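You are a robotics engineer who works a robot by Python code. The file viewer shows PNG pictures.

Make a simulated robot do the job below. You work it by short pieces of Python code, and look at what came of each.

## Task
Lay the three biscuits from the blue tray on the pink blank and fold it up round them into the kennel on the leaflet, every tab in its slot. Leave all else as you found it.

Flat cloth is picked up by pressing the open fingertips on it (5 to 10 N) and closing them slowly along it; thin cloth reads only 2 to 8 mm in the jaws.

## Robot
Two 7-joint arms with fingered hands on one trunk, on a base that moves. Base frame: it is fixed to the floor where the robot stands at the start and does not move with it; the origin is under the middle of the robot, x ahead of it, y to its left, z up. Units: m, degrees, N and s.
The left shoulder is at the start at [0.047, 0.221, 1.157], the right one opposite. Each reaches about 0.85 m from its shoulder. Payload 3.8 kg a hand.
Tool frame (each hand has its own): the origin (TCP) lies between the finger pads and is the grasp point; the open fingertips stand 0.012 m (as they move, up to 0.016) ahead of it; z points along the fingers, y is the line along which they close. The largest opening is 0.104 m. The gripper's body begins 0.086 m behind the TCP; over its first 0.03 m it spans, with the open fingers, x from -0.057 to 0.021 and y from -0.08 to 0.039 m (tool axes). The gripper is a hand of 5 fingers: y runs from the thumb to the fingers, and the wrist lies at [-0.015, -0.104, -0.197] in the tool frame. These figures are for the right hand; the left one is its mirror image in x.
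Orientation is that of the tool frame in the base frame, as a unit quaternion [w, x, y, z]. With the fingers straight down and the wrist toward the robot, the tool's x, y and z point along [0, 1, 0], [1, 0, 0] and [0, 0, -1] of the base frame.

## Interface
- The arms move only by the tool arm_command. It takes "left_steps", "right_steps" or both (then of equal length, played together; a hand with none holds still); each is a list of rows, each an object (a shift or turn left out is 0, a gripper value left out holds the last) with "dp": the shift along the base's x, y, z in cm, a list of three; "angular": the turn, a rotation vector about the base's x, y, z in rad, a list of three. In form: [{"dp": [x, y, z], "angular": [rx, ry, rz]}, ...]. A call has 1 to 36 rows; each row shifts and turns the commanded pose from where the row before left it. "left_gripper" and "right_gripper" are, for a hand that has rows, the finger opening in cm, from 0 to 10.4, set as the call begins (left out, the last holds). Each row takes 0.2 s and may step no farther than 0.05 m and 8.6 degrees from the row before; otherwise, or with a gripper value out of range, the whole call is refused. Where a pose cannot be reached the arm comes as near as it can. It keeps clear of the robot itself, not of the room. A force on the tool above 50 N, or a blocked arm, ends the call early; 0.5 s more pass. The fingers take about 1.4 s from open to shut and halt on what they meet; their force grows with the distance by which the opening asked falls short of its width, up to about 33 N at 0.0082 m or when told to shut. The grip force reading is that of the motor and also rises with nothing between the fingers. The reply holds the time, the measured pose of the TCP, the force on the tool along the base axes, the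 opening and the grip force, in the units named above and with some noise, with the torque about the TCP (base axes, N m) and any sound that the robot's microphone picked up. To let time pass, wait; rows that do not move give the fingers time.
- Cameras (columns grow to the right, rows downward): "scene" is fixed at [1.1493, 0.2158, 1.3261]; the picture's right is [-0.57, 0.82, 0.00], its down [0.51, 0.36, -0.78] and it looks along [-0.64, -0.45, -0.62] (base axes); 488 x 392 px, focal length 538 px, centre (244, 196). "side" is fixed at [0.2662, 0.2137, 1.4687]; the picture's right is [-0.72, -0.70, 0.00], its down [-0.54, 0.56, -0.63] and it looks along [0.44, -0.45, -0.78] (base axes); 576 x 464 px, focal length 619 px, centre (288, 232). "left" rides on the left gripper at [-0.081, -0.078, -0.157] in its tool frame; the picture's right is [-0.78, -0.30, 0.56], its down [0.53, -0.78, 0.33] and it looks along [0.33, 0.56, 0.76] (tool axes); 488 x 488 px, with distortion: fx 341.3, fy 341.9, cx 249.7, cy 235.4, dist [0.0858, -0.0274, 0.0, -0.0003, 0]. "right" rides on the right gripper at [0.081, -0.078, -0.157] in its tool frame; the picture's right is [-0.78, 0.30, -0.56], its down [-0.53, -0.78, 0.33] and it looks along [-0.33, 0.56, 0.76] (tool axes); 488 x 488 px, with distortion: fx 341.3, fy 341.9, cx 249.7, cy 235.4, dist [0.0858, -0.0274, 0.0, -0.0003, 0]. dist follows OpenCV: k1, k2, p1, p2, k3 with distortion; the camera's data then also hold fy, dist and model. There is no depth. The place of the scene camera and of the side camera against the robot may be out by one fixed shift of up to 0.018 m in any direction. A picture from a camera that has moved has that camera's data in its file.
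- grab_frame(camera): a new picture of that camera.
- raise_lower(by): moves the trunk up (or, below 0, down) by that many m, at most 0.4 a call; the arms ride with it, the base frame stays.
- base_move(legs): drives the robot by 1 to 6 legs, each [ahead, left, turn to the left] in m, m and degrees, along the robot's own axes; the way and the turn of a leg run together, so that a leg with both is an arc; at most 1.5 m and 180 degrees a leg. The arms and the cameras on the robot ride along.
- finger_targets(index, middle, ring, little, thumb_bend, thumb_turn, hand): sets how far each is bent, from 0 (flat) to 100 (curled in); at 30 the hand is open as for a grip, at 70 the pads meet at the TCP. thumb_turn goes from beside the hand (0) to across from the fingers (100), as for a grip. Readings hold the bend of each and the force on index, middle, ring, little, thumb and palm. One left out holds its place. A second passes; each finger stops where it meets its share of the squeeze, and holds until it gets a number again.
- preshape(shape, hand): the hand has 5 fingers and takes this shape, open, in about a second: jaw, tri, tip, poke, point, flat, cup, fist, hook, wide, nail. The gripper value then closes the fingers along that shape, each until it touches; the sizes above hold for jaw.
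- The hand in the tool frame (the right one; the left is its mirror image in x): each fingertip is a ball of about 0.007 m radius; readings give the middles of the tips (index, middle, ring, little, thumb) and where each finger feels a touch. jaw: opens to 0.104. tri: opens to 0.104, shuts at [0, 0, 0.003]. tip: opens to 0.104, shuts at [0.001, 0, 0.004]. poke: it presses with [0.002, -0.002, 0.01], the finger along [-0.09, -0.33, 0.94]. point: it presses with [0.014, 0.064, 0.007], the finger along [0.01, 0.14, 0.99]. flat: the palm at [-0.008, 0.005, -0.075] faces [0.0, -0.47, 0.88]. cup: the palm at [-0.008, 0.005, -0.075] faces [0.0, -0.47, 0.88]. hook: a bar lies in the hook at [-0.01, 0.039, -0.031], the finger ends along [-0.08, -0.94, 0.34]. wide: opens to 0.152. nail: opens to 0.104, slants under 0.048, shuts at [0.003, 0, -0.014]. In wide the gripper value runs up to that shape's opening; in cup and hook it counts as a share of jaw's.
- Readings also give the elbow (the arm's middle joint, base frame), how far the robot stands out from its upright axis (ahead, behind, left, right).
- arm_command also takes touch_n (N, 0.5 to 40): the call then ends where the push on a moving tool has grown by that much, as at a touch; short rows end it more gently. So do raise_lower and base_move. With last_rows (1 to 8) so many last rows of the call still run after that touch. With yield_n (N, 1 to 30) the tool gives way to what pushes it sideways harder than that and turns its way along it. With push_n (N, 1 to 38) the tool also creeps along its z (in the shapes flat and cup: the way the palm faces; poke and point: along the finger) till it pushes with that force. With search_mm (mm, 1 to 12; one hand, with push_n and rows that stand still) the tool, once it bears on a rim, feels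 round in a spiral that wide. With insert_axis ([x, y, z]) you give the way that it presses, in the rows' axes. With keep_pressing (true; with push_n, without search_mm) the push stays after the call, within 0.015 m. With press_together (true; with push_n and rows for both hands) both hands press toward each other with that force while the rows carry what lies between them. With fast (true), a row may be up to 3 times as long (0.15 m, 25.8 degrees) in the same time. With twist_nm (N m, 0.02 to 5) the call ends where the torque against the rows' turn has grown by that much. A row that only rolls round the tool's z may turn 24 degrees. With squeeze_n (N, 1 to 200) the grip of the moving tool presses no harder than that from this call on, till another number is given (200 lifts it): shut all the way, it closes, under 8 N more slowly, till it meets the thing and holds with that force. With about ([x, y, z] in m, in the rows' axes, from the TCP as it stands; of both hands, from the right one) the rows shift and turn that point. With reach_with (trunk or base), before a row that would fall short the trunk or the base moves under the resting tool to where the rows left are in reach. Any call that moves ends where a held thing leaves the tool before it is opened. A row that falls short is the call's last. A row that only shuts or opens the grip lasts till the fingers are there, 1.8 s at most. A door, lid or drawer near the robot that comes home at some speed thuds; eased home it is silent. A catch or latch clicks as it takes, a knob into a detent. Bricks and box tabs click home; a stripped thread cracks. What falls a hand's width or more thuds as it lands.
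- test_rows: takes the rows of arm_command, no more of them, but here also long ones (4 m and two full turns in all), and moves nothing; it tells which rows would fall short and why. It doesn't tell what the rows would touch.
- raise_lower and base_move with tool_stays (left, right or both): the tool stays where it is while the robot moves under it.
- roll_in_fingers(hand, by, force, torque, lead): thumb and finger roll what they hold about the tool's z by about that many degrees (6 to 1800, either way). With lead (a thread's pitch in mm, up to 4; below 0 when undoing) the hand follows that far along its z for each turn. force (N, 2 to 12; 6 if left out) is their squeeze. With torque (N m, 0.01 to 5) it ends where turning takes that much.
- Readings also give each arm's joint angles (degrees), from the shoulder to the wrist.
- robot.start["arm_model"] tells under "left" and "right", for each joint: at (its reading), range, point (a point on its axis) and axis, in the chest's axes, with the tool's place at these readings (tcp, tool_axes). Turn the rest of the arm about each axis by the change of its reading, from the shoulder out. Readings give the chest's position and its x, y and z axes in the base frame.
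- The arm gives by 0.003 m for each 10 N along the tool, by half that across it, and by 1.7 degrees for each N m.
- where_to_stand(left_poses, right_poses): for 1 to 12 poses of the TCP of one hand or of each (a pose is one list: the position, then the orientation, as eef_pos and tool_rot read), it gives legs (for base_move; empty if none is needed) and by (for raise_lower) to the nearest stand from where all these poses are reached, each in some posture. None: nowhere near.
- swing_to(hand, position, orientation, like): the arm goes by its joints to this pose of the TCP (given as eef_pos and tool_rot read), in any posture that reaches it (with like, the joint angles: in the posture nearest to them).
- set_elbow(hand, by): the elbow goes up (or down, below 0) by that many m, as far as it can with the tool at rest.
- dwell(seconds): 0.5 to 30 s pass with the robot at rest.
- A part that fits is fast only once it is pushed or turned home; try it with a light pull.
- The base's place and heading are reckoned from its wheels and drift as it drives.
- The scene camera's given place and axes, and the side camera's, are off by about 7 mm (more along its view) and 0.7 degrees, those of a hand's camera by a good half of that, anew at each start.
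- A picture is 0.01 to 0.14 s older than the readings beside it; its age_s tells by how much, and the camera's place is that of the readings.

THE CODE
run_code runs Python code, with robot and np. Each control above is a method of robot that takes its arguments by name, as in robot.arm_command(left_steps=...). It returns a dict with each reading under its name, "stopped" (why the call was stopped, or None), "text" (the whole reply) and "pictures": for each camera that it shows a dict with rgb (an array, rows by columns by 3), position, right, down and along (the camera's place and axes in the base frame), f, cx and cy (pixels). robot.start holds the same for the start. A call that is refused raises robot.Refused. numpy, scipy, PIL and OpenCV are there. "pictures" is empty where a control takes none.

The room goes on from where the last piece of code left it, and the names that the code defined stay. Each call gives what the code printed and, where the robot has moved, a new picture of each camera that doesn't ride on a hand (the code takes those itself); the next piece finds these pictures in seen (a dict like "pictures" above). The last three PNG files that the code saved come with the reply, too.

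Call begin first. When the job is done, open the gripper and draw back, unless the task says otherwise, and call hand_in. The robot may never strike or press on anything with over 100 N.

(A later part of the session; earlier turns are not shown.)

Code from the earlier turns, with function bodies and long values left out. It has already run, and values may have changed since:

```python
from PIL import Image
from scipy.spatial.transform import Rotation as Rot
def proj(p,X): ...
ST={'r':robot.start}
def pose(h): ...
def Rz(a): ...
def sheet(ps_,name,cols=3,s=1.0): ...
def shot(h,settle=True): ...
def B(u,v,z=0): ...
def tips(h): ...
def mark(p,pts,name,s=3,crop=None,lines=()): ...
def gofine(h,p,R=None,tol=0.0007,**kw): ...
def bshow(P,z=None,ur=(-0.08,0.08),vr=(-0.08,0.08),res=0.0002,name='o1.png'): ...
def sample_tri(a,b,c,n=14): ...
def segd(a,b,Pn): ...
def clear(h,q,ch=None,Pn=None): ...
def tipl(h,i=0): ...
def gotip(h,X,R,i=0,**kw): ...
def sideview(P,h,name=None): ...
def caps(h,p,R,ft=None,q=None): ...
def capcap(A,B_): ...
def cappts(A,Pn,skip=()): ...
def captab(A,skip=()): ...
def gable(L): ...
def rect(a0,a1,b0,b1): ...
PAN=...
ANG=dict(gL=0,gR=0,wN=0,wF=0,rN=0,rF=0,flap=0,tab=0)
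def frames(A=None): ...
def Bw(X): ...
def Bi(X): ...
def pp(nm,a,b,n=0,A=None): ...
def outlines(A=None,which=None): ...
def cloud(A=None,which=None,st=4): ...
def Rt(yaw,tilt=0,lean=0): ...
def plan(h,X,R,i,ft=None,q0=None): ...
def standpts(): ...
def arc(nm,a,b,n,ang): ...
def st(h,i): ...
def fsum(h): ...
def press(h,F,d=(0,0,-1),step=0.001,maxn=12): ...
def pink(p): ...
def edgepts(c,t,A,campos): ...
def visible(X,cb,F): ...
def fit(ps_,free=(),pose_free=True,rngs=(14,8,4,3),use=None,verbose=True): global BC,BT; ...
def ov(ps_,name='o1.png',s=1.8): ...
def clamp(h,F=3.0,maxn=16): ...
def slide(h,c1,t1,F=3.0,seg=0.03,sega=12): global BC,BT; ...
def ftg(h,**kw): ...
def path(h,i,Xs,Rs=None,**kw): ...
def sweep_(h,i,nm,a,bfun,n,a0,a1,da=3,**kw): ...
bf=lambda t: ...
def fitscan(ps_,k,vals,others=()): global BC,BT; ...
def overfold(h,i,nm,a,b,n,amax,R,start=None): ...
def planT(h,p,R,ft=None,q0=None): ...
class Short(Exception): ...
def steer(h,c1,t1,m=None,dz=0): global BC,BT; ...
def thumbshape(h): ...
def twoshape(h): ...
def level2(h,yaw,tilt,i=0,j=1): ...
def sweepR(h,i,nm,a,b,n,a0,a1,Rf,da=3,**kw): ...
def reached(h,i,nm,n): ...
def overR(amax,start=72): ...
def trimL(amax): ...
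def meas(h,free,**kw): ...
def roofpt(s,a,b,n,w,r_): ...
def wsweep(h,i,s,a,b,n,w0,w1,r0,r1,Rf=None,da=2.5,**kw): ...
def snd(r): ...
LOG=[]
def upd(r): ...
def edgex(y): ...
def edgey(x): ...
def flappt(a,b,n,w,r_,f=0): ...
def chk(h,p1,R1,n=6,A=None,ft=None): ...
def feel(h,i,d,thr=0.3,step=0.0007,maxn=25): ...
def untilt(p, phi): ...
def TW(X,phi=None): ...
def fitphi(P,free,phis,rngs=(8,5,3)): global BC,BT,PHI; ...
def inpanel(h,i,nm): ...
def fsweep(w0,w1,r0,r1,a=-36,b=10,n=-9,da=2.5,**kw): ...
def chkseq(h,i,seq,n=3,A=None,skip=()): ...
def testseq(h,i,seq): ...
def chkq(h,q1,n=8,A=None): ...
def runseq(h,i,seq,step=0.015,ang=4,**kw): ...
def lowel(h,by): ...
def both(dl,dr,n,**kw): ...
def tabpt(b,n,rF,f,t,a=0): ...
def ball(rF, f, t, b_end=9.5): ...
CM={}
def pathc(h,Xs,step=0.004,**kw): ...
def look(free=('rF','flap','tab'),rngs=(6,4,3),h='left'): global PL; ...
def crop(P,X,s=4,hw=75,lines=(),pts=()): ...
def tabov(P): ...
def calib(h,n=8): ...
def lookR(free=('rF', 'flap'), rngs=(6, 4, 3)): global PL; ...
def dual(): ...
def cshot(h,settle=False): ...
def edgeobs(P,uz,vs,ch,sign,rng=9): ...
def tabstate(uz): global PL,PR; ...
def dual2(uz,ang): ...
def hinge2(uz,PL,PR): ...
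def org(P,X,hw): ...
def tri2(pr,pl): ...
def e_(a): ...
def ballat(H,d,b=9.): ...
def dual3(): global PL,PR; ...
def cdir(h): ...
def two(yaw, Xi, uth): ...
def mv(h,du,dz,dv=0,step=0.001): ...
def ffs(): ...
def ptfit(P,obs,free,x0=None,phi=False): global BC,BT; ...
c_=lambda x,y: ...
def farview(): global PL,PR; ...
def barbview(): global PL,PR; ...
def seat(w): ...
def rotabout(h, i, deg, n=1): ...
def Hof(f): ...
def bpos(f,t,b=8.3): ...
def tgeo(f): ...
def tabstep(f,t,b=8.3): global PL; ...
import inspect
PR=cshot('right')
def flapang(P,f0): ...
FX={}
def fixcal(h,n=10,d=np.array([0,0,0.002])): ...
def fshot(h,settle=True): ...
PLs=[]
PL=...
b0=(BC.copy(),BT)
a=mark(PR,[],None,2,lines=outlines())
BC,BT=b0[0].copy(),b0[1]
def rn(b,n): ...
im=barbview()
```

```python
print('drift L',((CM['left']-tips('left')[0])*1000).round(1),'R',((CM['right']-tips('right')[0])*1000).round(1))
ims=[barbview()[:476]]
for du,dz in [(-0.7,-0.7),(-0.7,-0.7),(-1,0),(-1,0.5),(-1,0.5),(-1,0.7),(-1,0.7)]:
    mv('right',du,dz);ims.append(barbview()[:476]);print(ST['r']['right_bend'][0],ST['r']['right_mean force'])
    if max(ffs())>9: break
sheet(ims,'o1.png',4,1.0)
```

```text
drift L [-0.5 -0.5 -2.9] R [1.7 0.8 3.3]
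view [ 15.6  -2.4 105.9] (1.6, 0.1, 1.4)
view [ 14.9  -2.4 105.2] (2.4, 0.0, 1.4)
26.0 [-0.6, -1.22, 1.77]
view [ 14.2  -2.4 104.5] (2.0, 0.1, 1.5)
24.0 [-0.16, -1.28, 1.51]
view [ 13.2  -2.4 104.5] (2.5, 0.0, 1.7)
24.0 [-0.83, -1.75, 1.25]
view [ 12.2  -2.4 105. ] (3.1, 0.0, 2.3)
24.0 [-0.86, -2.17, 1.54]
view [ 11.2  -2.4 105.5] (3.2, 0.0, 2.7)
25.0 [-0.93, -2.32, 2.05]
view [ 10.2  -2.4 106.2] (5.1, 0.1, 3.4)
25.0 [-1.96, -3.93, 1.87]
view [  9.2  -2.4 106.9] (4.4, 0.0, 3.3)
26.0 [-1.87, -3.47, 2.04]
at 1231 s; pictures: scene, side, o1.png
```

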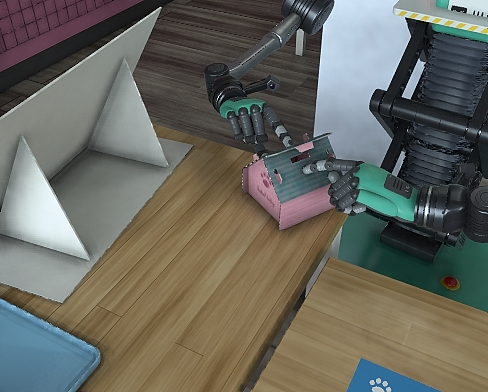

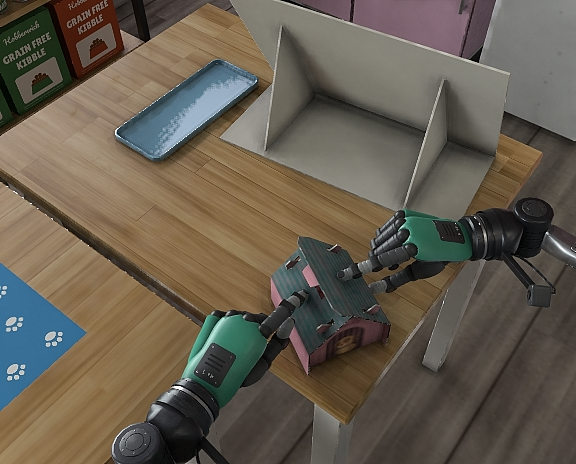

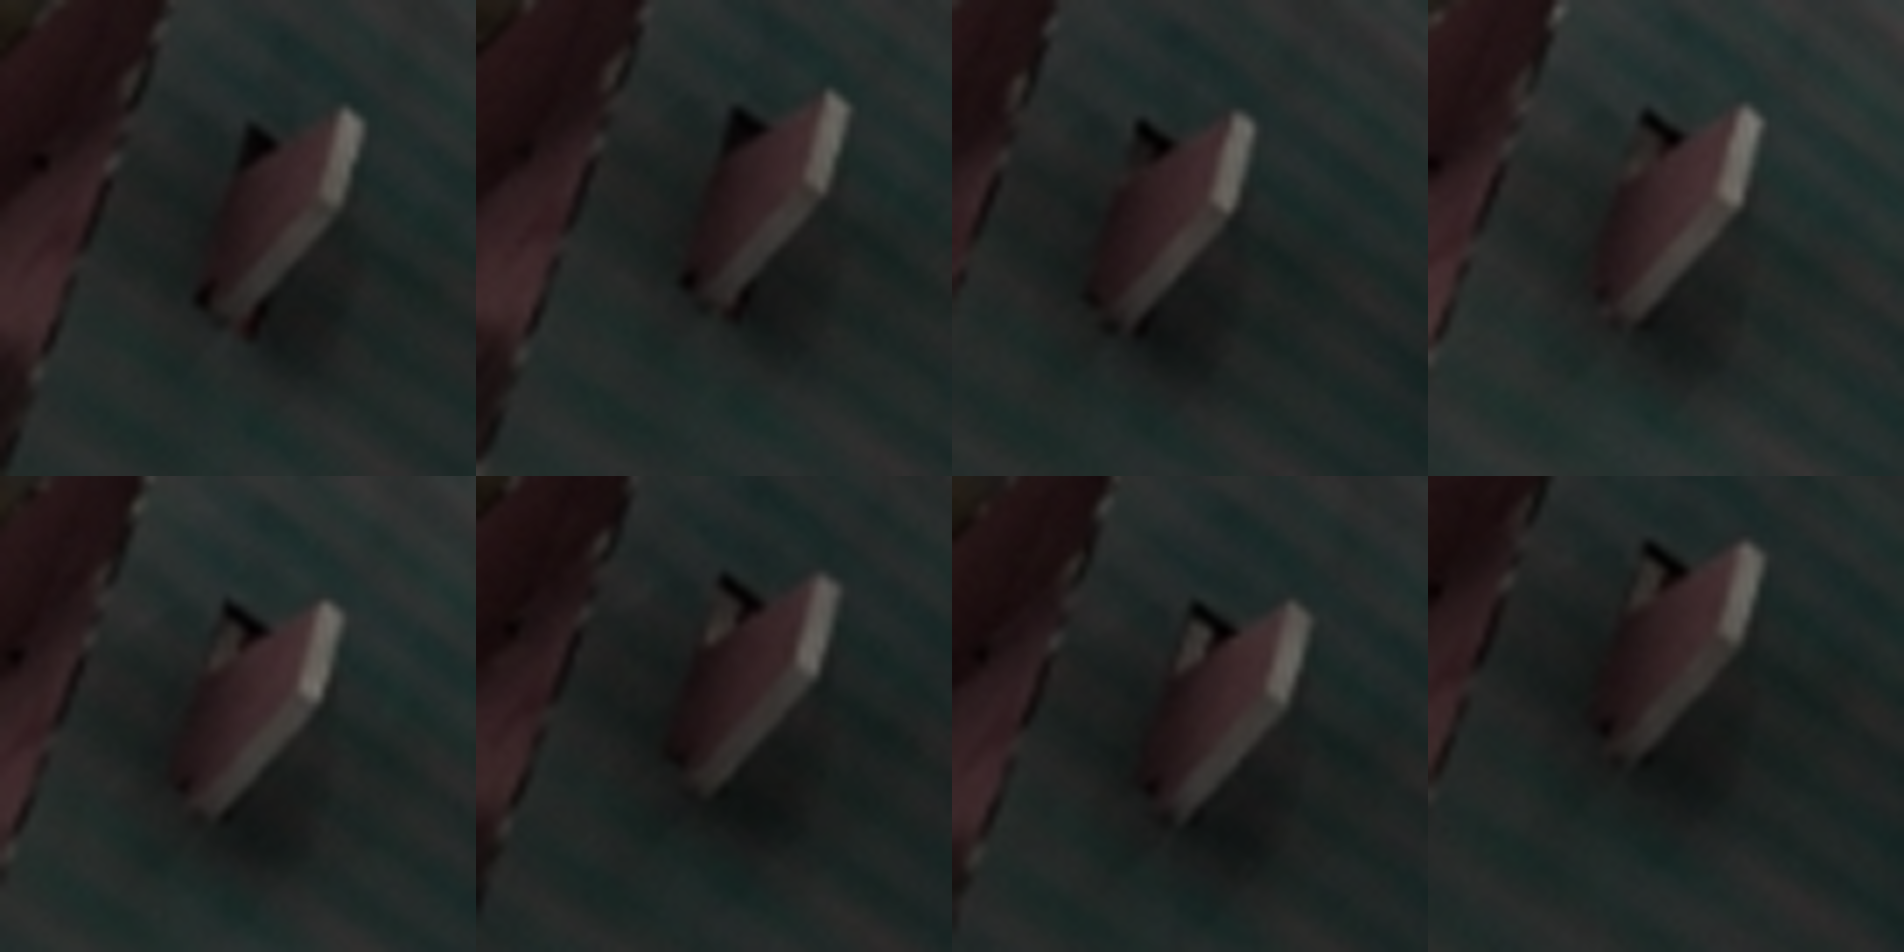

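```python
import collections
cnt=collections.Counter()
for t in LOG:
    for line in t.split('\n'):
        k=line.split(':')[0][:60]
        if not k.startswith(('left_','right_')): cnt[k]+=1
print(len(LOG),[(k,v) for k,v in cnt.most_common(40)])
mv('right',0.8,0.8);print(ffs())
ANG.update(wN=89,rN=45,wF=90,rF=45.3)
PL=shot('left');pink(PL);fit([PL],['wN','wF'],rngs=(10,6,3,3));ANG['flap']=flapang(PL,25)[0];print(ANG)
print('L',Bi(tips('left')[0]),'R',Bi(tips('right')[0]),Bi(tips('right')[4]),ffs())
PR=shot('right',False);ov([PL,PR],'o2.png',2)
```

```text
572 [('time', 572), ('trunk travel left (down, up)', 572), ('robot x, y, heading', 572), ('stands out', 572), ('chest position', 572), ('chest axes', 572), ("right joints allow a turn about the tool's z of", 233), ("left joints allow a turn about the tool's z of", 143), ('stopped in row 2 (right hand)', 3), ('stopped in row 1 (right hand)', 2), ('right hand out of reach, approached as far as the arm can', 1), ('stopped in row 3 (right hand)', 1)]
(4.0, 0.0, 2.8)
fit [ 0.5163 -0.1278] -114.26 {'wN': (91.0, 26, 26), 'wF': (89.9, 6, 7)} inl 76 / 94
{'gL': 90.3, 'gR': 89.89193770822537, 'wN': 90.95309873301072, 'wF': 89.8898428337745, 'rN': 45, 'rF': 45.3, 'flap': 19.800950533851267, 'tab': np.float64(71.74408063171843)}
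L [-36.9354   0.4815  87.2524] R [ 15.0209  -1.0775 103.2867] [63.6538  2.5492 41.7599] (3.9, 0.1, 2.9)
at 1233 s; pictures: scene, side, o2.png
```

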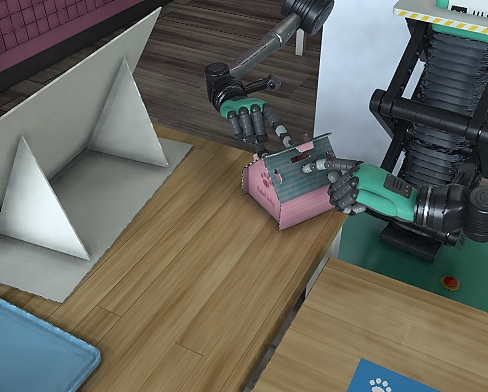

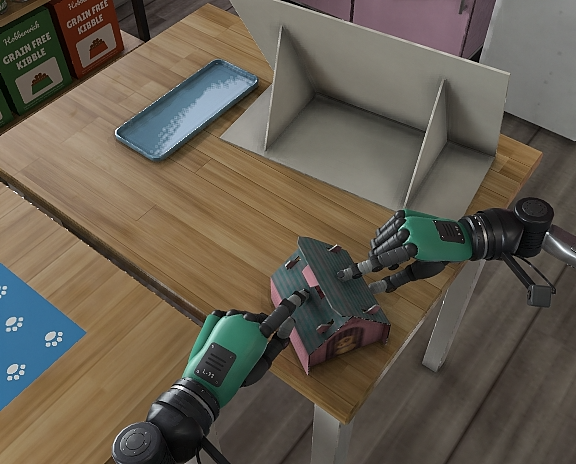

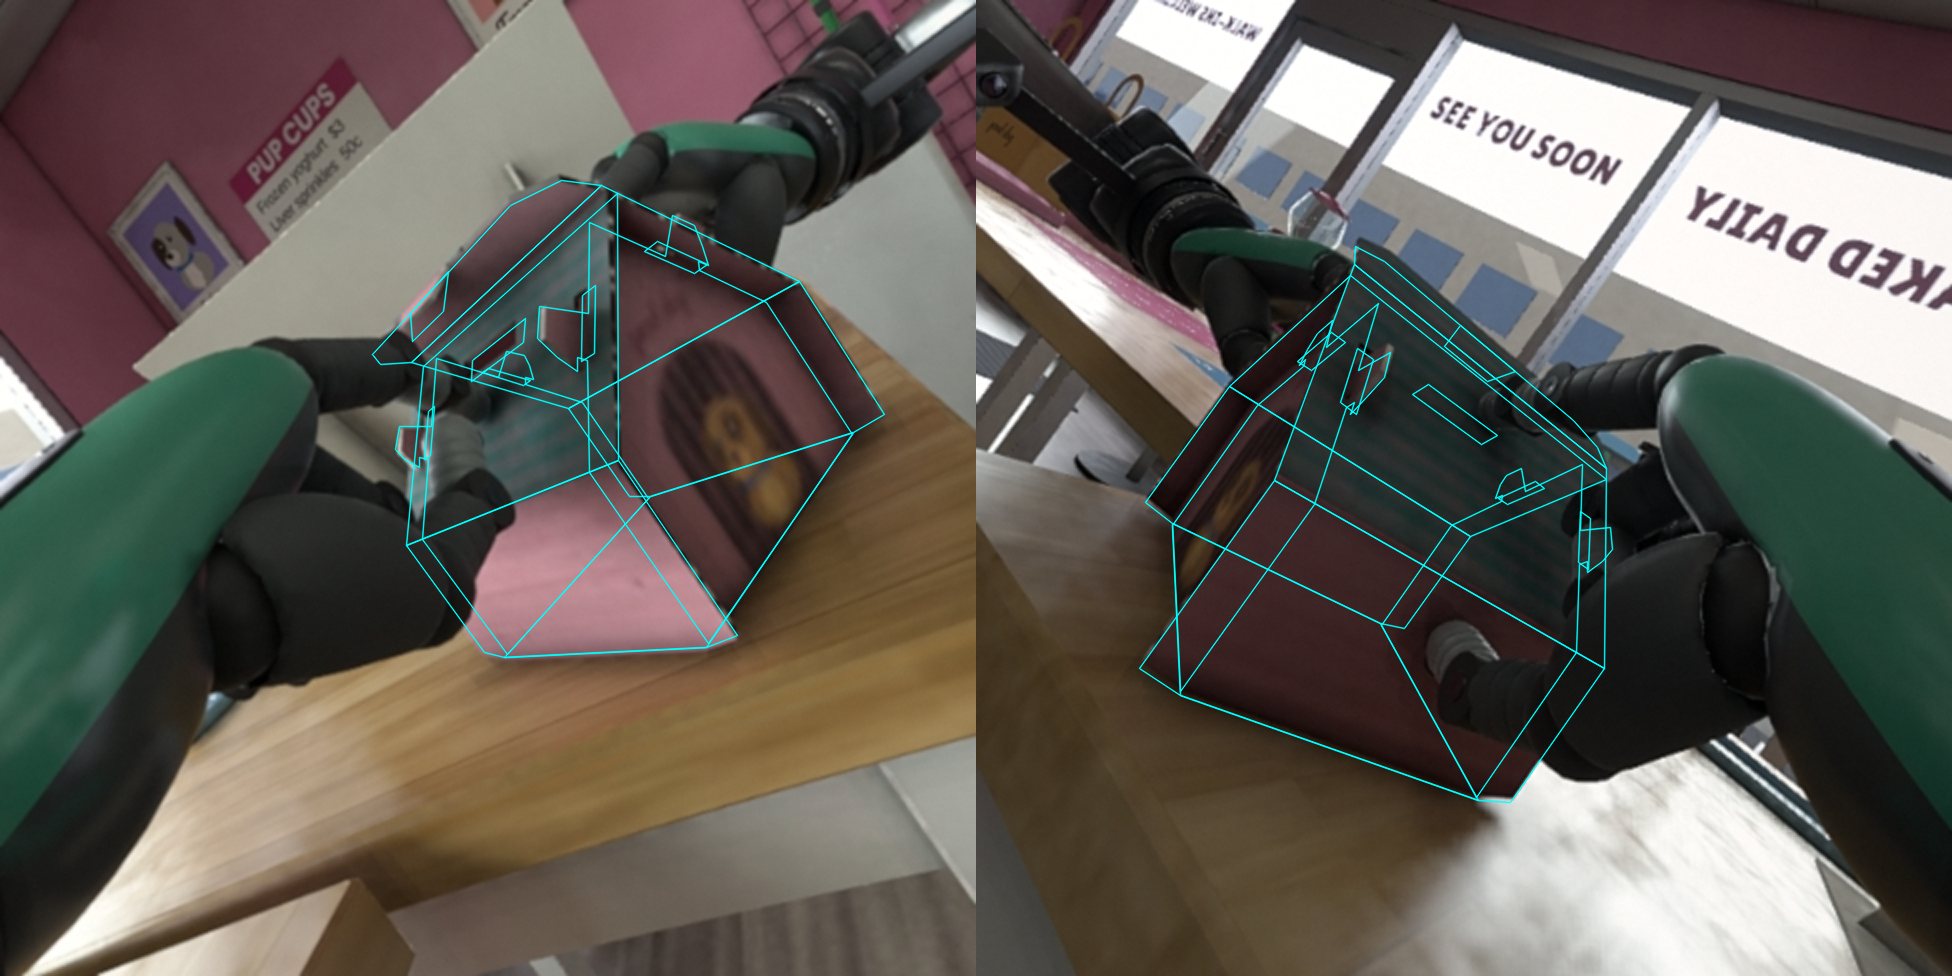

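```python
CM['right']=tips('right')[0];CM['left']=tips('left')[0]
ims=[]
for k in range(8):
    mv('right',-0.25,0.95);ims.append(barbview()[:476]);print('   ',Bi(tips('right')[0]).round(1),Bi(tips('right')[4]).round(1))
    if ffs()[0]<0.25 or ffs()[1]>3: break
sheet(ims,'o1.png',4,1.0)
```

```text
view [ 14.8  -1.1 104.2] (3.5, 0.0, 2.3)
    [ 14.9  -1.2 103.3] [63.6  2.5 41.8]
view [ 14.5  -1.1 105.2] (3.2, 0.0, 2.5)
    [ 13.6  -3.1 104.9] [62.7  1.6 43.4]
view [ 14.3  -1.1 106.1] (2.9, 0.0, 2.3)
    [ 12.9  -1.3 104.2] [62.3  2.6 44.1]
view [ 14.   -1.1 107.1] (2.9, 0.1, 2.3)
    [ 12.3  -2.8 103.8] [61.   1.9 45.3]
view [ 13.8  -1.1 108. ] (2.9, 0.0, 2.7)
    [ 12.   -2.5 104.3] [60.7  2.1 45.8]
view [ 13.5  -1.1 109. ] (1.8, 0.0, 2.8)
    [ 13.6  -3.2 102.4] [62.8  1.4 45.8]
view [ 13.3  -1.1 109.9] (2.2, 0.0, 2.4)
    [ 12.2  -2.3 102.6] [61.3  1.5 46.7]
view [ 13.   -1.1 110.9] (1.7, 0.0, 2.2)
    [ 12.6  -2.2 102.9] [61.5  1.4 46.9]
at 1241 s; pictures: scene, side, o1.png
```

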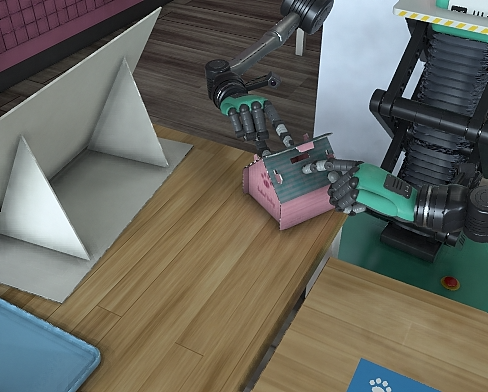

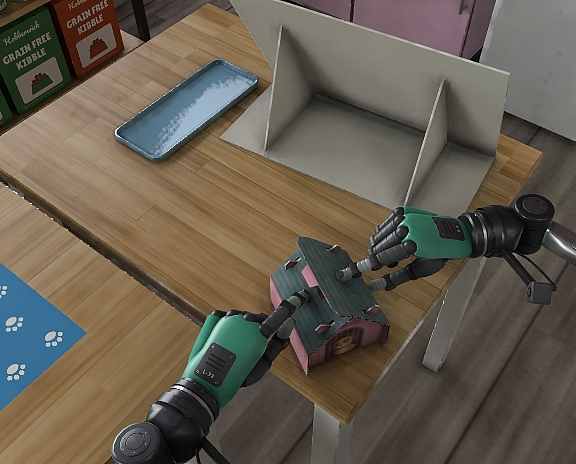

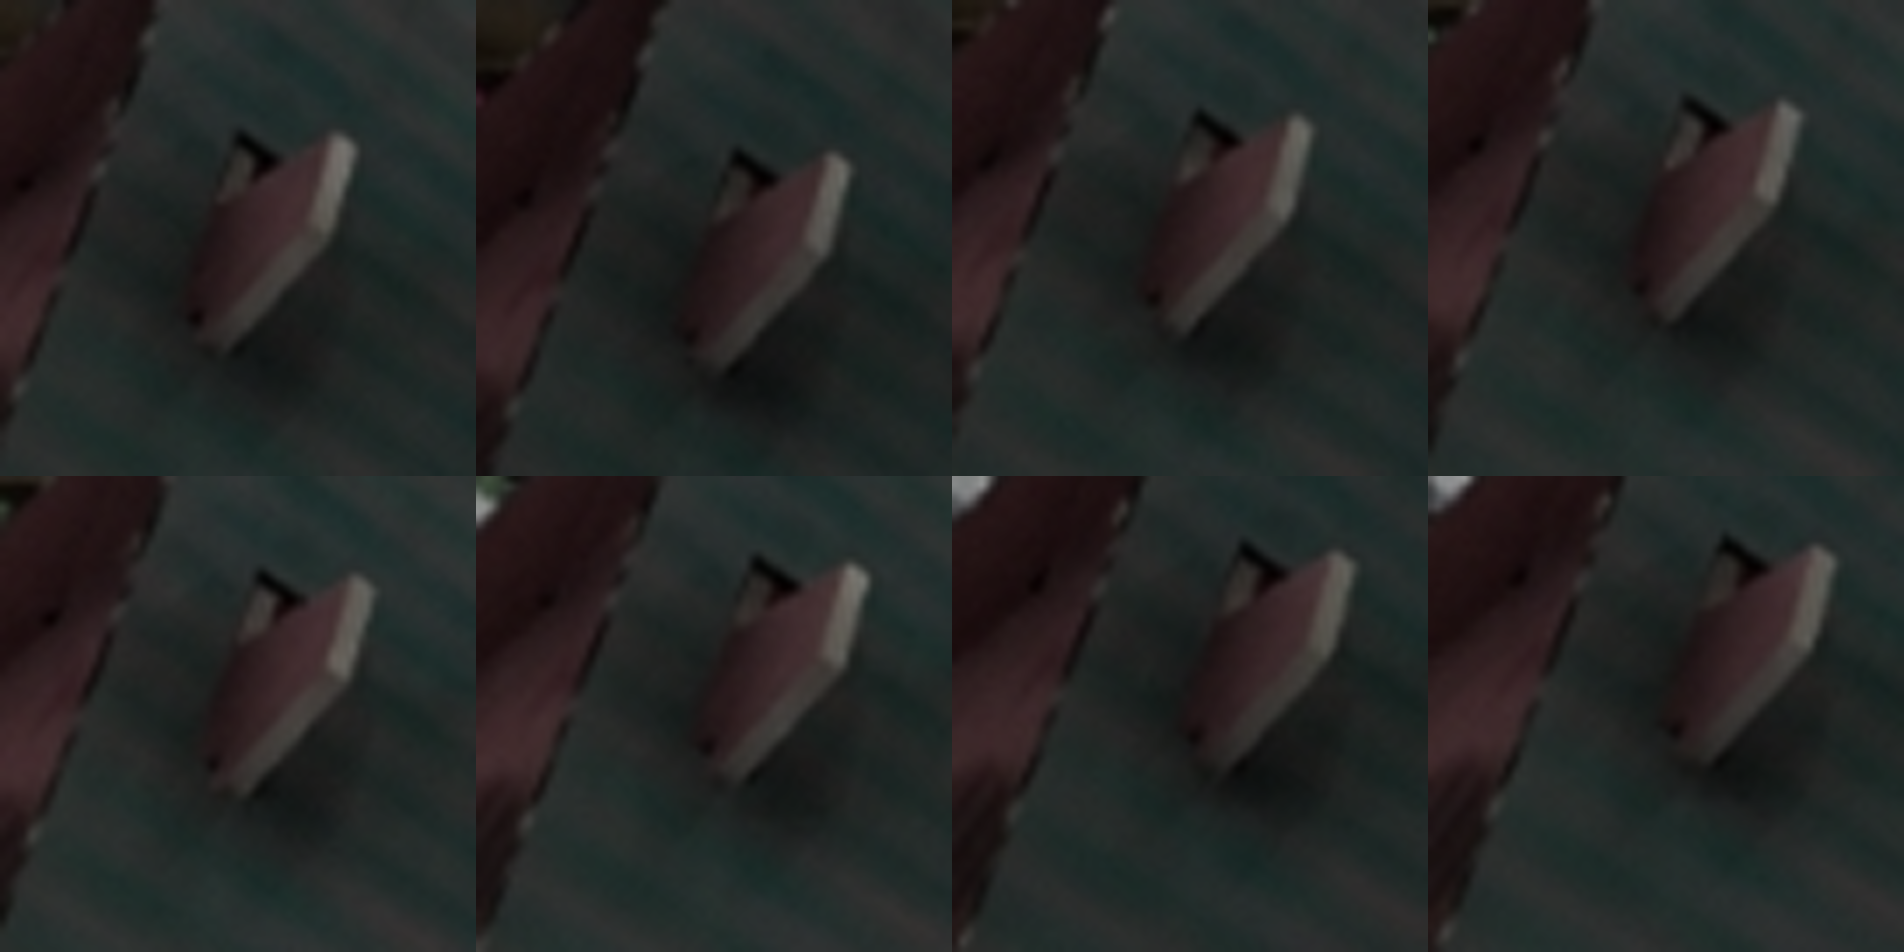

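```python
ims=[]
for k in range(5):
    rotabout('right',0,1.0);ims.append(barbview()[:476]);print('   ',Bi(tips('right')[0]).round(1),Bi(tips('right')[4]).round(1),ST['r']['right_joint angles'])
    if ffs()[1]>0.6: break
if ffs()[1]>0.6:
  for k in range(7):
    rotabout('right',4,1.0);ims.append(barbview()[:476]);print('   ',Bi(tips('right')[0]).round(1),Bi(tips('right')[4]).round(1),ST['r']['right_joint angles'])
    if ffs()[0]<0.35 or ffs()[1]>5 or ffs()[1]<0.15: break
sheet(ims[-8:],'o1.png',4,1.0)
```

```text
view [ 13.   -1.1 110.9] (1.2, 0.0, 1.7)
    [ 13.5  -2.1 103.8] [60.1  2.2 47.7] [9.5, 22.5, -2.7, 84.2, 115.3, -55.4, -95.4]
view [ 13.   -1.1 110.9] (1.5, 0.0, 1.8)
    [ 14.1  -3.8 103.8] [61.   3.1 46.9] [9.6, 21.7, -2.3, 83.2, 116.2, -56.2, -96.8]
view [ 13.   -1.1 110.9] (1.0, 2.0, 2.8)
    [ 15.2  -1.5 102.4] [60.6  0.6 41.7] [9.9, 21.0, -1.9, 81.9, 117.0, -57.2, -98.0]
view [ 15.6  -1.9 102.4] (0.2, 0.6, 1.0)
    [ 15.9  -1.8 102.2] [60.9  2.1 43.5] [9.7, 20.6, -1.6, 81.7, 117.5, -57.7, -98.5]
at 1246 s; pictures: scene, side, o1.png
```

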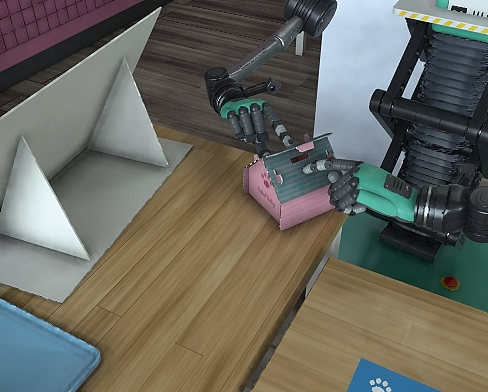

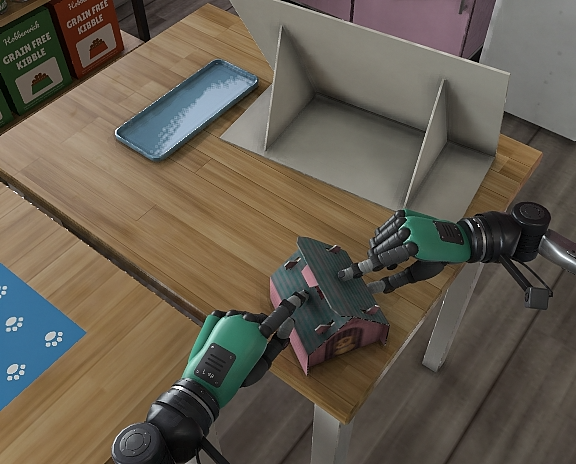

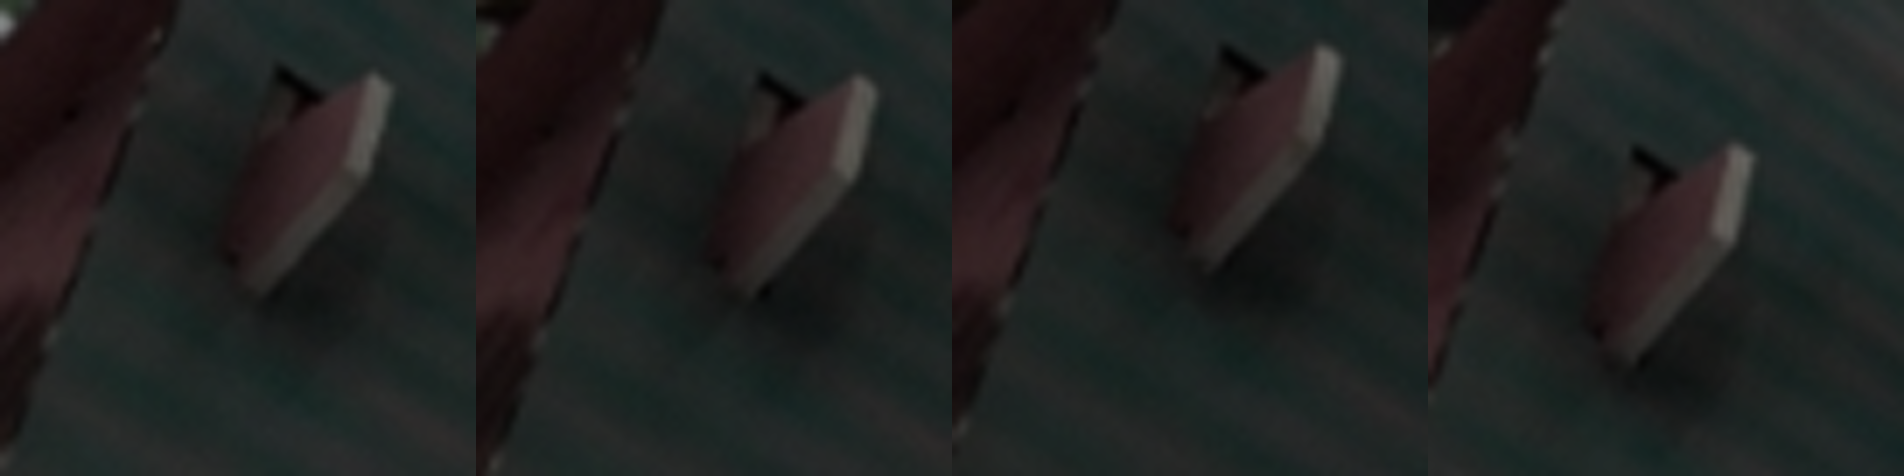

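```python
src=inspect.getsource(fit)
src=src.replace('def fit(','def fitz(').replace("x=np.r_[BC[:2]*1000,BT,[ANG[k] for k in free]]","x=np.r_[BC[:2]*1000,BT,[ANG[k] for k in free],BC[2]*1000]").replace("y[1]/1000,BC[2]]","y[1]/1000,y[-1]/1000]").replace("print('fit',BC[:2]","print('fit',BC")
exec(src)
CM['left']=tips('left')[0]
mv('left',-3,3,step=0.0007);print(ffs())
mv('left',-10,10,step=0.003);print(ffs())
pathc('left',[B(-54,0,112),B(-48,0,122)],step=0.004)
def look(free=('wN','wF')):
    global PL
    PL=shot('left');pink(PL);CM['left']=tips('left')[0];fitz([PL],list(free),rngs=(6,3,3));ANG['flap']=flapang(PL,ANG['flap'])[0]
    print('flap',round(ANG['flap'],1),'H',Hof(ANG['flap']).round(1),'tip',Bi(CM['left']).round(1),ffs())
def tabpic(ts=(50,70,90),s=8):
    c=proj(PL,B(-20,-10,115)).astype(int);box=(c[0]-50,c[1]-45,c[0]+60,c[1]+45)
    L=[[Bw(pp('tab',a,b,-0.7,{'tab':t})) for a,b in[(-14.5,0),(-11.5,12),(11.5,12),(14.5,0)]] for t in ts]+outlines(None,['flap'])[1:]+outlines(None,['rN'])[-1:]
    return np.hstack([mark(PL,[],None,s,box),mark(PL,[],None,s,box,L)])
ANG.update(wN=89,rN=44)
look();Image.fromarray(tabpic()).save('o1.png');ov([PL],'o2.png',2)
```

```text
(0.4, 0.0, 0.0)
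(0.4, 0.0, 0.0)
fit [ 0.5163 -0.1249  0.7409] -114.26 {'wN': (90.8, 36, 36), 'wF': (89.8, 15, 16)} inl 80 / 109
flap 17.0 H [-22.4 123.6] tip [-43.8   2.8 121.1] (0.4, 0.1, 0.0)
at 1251 s; pictures: scene, side, o1.png, o2.png
```

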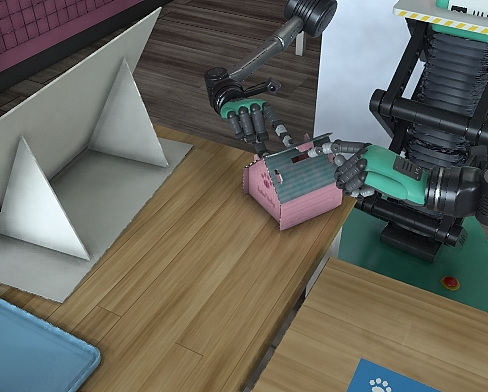

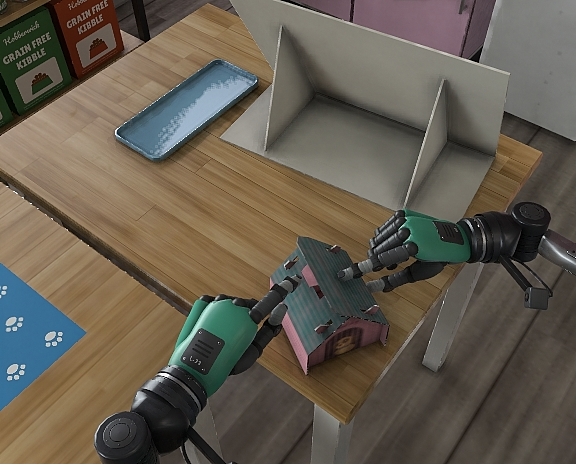

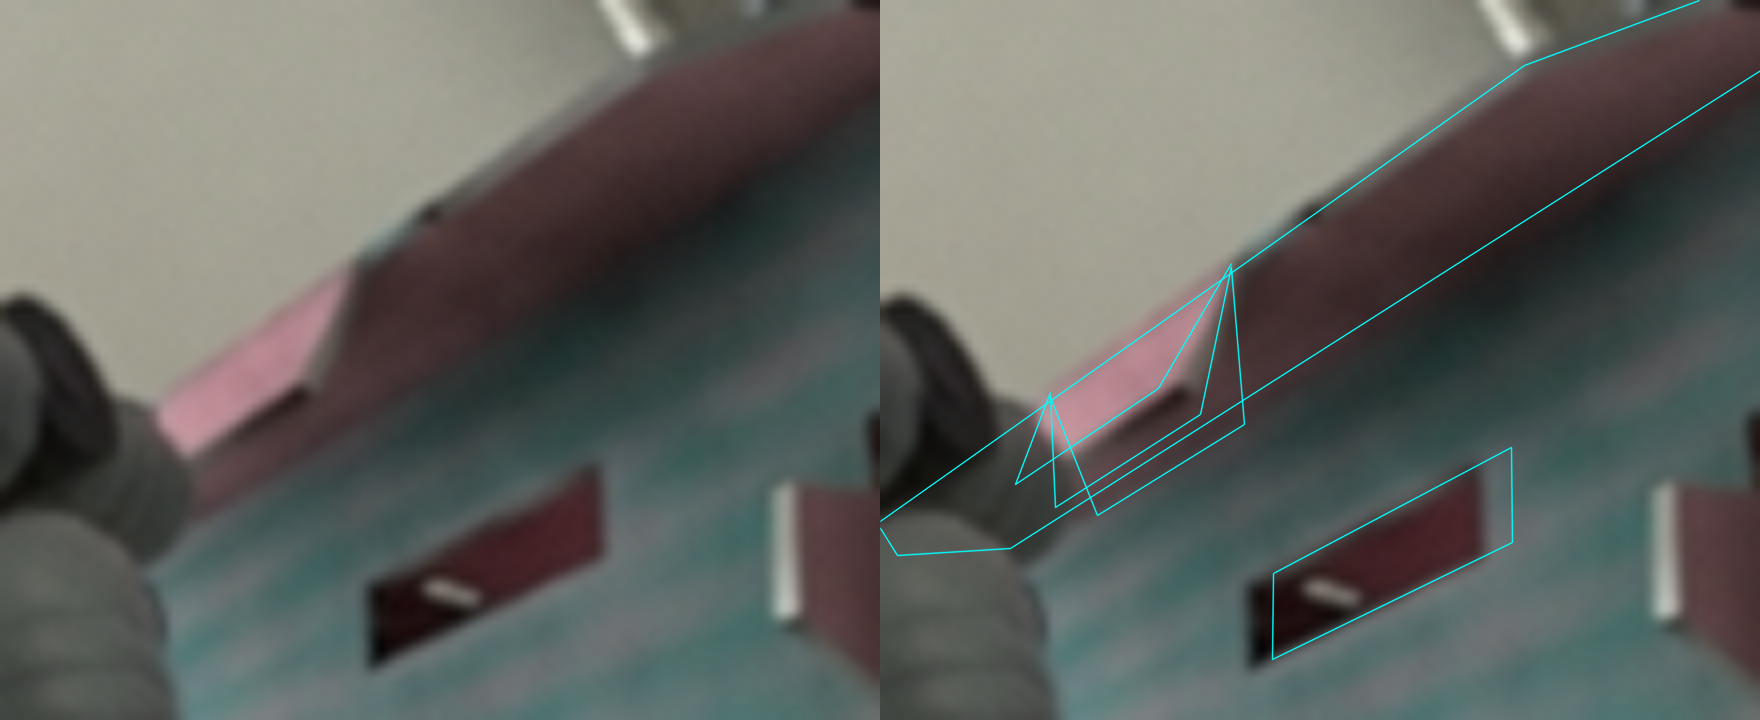

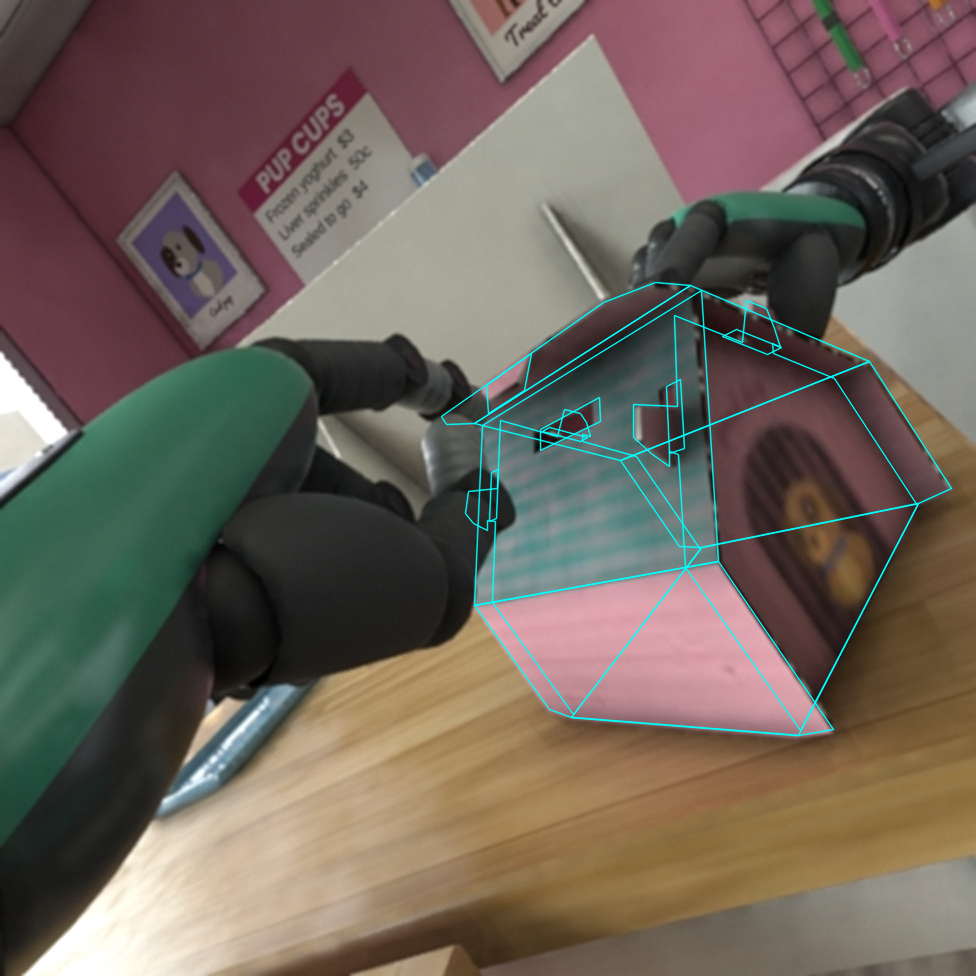

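```python
PAN['tab']=[[(14.5,0),(11.8,10.4),(-11.8,10.4),(-14.5,0)]]
ANG['rN']=42
def stroke(t0,t,lead,f):
    df=ANG['wF']+ANG['rF']+f;H=Hof(f);d=df+t;d0=df+t0
    if t<=t0+lead: x=H+10.4*e_(d)+0.7*e_(d-90)+6.8*e_(d0-90+lead)
    else: x=H+(10.4-7.5*np.radians(t-t0-lead))*e_(d)+7.5*e_(d-90)
    return B(x[0],0,x[1])
def peek(t=None):
    global PL
    PL=shot('left');pink(PL);keep=(BC.copy(),dict(ANG))
    fitz([PL],['wF'],rngs=(5,3,3));ANG['flap']=flapang(PL,ANG['flap'])[0]
    X=Bi(tips('left')[0]);Y=X[[0,2]]-Hof(ANG['flap']);rr=np.linalg.norm(Y);d=np.degrees(np.arctan2(Y[1],Y[0]))%360+np.degrees(np.arcsin(min(1,7.5/rr)))
    ANG['tab']=d-ANG['wF']-ANG['rF']-ANG['flap']
    print('  flap',round(ANG['flap'],1),'tip',X.round(1),'b',round(np.sqrt(max(0,rr*rr-56)),1),'d',round(d),'t',round(ANG['tab']),'touch',cdir('left'),ffs())
    return crop(PL,B(-15,-20,115),5,60,outlines(None,['flap','tab'])[1:])
f0=17;t0=55;lead=28
P_=[stroke(t0,t,lead,f0) for t in np.arange(t0,131,5)]
print(np.round(Bi(np.array(P_)),1)[:,[0,2]].tolist())
pre=P_[0]+Rz(BT)@np.r_[4*e_(145)[0],0,4*e_(145)[1]]/1000
ims=[]
pathc('left',[pre],step=0.003)
pathc('left',P_[:7],step=0.0012);ims.append(peek())
if 0.2<ffs()[2]<3.5:
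    pathc('left',P_[7:12],step=0.0012);ims.append(peek())
sheet(ims,'o1.png',3,1.0)
```

```text
[[-37.5, 123.4], [-37.1, 122.6], [-36.7, 121.8], [-36.1, 121.0], [-35.5, 120.4], [-34.9, 119.7], [-34.2, 119.2], [-33.4, 118.7], [-32.7, 118.4], [-32.0, 118.1], [-31.3, 117.9], [-30.7, 117.8], [-30.2, 117.8], [-29.6, 117.8], [-29.2, 117.8], [-28.8, 117.9]]
fit [ 0.5166 -0.1234  0.742 ] -114.17 {'wF': (89.9, 8, 14)} inl 85 / 103
  flap 17.6 tip [-32.3   0.2 120.3] b 6.9 d 245 t 92 touch (275, np.float64(9.0)) (0.7, 0.0, 0.9)
fit [ 0.5165 -0.1234  0.7419] -114.38 {'wF': (89.1, 9, 17)} inl 94 / 117
  flap 18.2 tip [-30.8  -0.9 119.2] b 7.7 d 251 t 98 touch (277, np.float64(8.8)) (1.4, 0.8, 2.0)
at 1257 s; pictures: scene, side, o1.png
```

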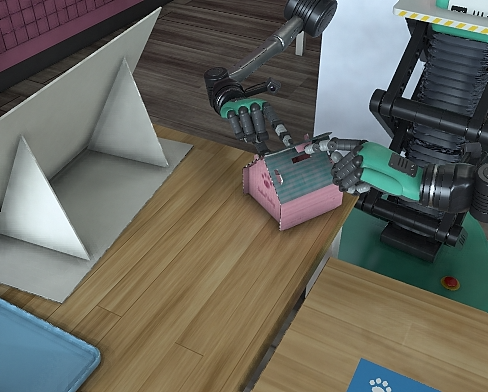

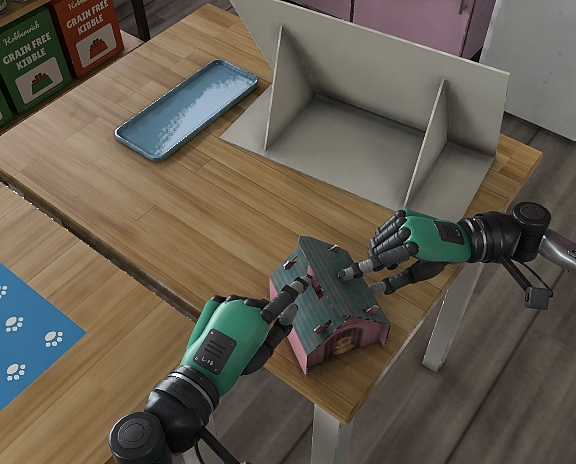

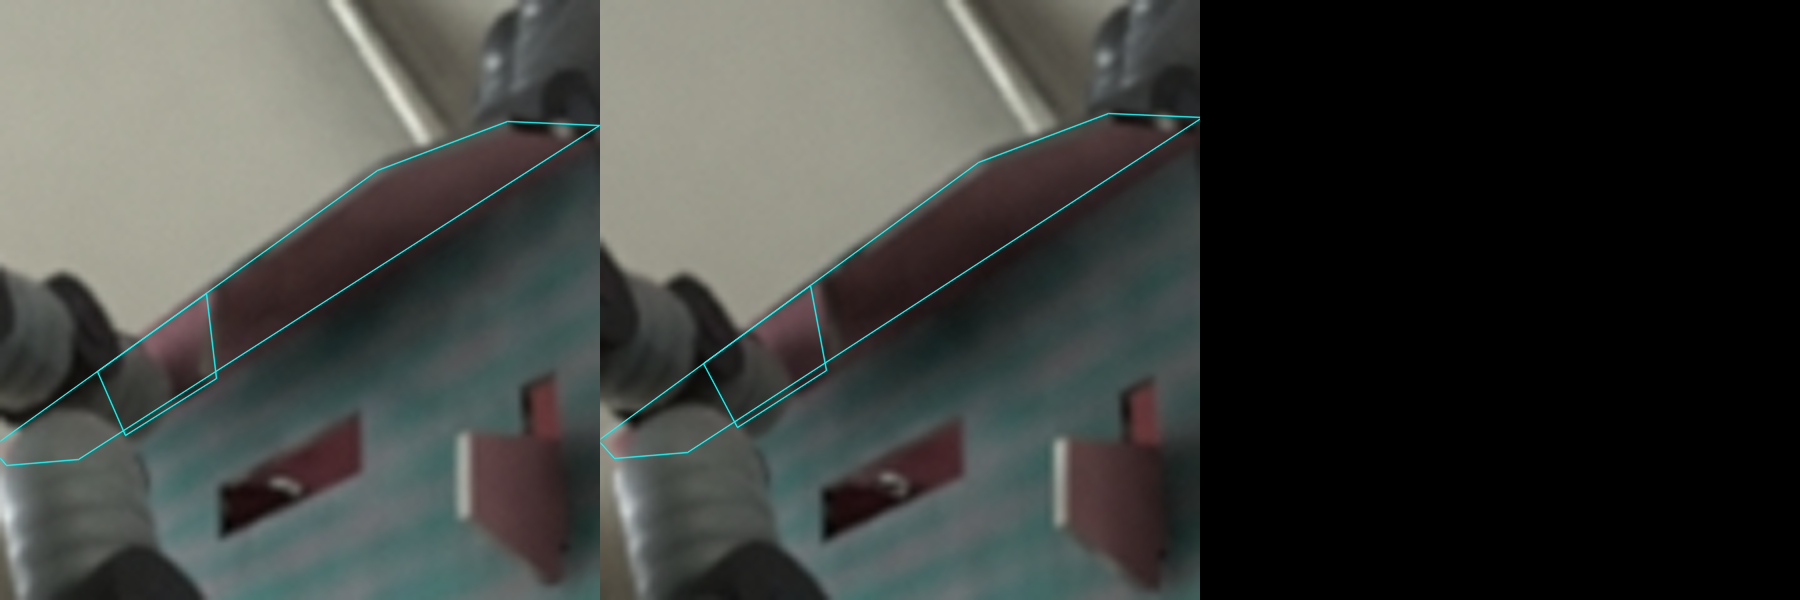

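```python
ims=[]
for k in range(6):
    mv('left',1.3,-0.15,step=0.0007);ims.append(peek())
    if ffs()[2]>4.2 or ffs()[2]<0.3 or ANG['tab']>135 or ANG['wF']<86.5: break
sheet(ims,'o1.png',3,1.0)
```

```text
fit [ 0.5163 -0.1246  0.742 ] -114.37 {'wF': (89.1, 7, 16)} inl 102 / 121
  flap 18.8 tip [-30.   -0.7 116.6] b 8.5 d 261 t 107 touch (279, np.float64(9.7)) (1.3, 0.9, 2.2)
fit [ 0.5166 -0.1244  0.7415] -114.56 {'wF': (88.3, 17, 17)} inl 93 / 124
  flap 19.0 tip [-27.6  -1.  120. ] b 5.8 d 263 t 111 touch (267, np.float64(8.9)) (1.4, 1.2, 2.2)
fit [ 0.5164 -0.124   0.7416] -114.48 {'wF': (88.1, 16, 17)} inl 82 / 118
  flap 17.9 tip [-27.6   0.4 118.6] b 8.2 d 261 t 109 touch (274, np.float64(7.9)) (1.7, 0.3, 1.8)
fit [ 0.5173 -0.1237  0.7421] -114.56 {'wF': (88.0, 12, 16)} inl 87 / 113
  flap 17.6 tip [-24.6  -1.2 117.3] b 7.2 d 281 t 130 touch (273, np.float64(8.7)) (2.1, 0.0, 2.2)
fit [ 0.517 -0.125  0.742] -114.66 {'wF': (87.9, 12, 17)} inl 81 / 119
  flap 18.1 tip [-25.2  -0.9 118.1] b 6.7 d 277 t 126 touch (268, np.float64(8.5)) (2.8, 0.1, 3.0)
fit [ 0.5177 -0.1242  0.7427] -114.6 {'wF': (87.7, 13, 17)} inl 79 / 108
  flap 18.7 tip [-23.6  -0.8 117.4] b 6.4 d 287 t 135 touch (276, np.float64(7.9)) (3.3, 0.1, 3.5)
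at 1264 s; pictures: scene, side, o1.png
```

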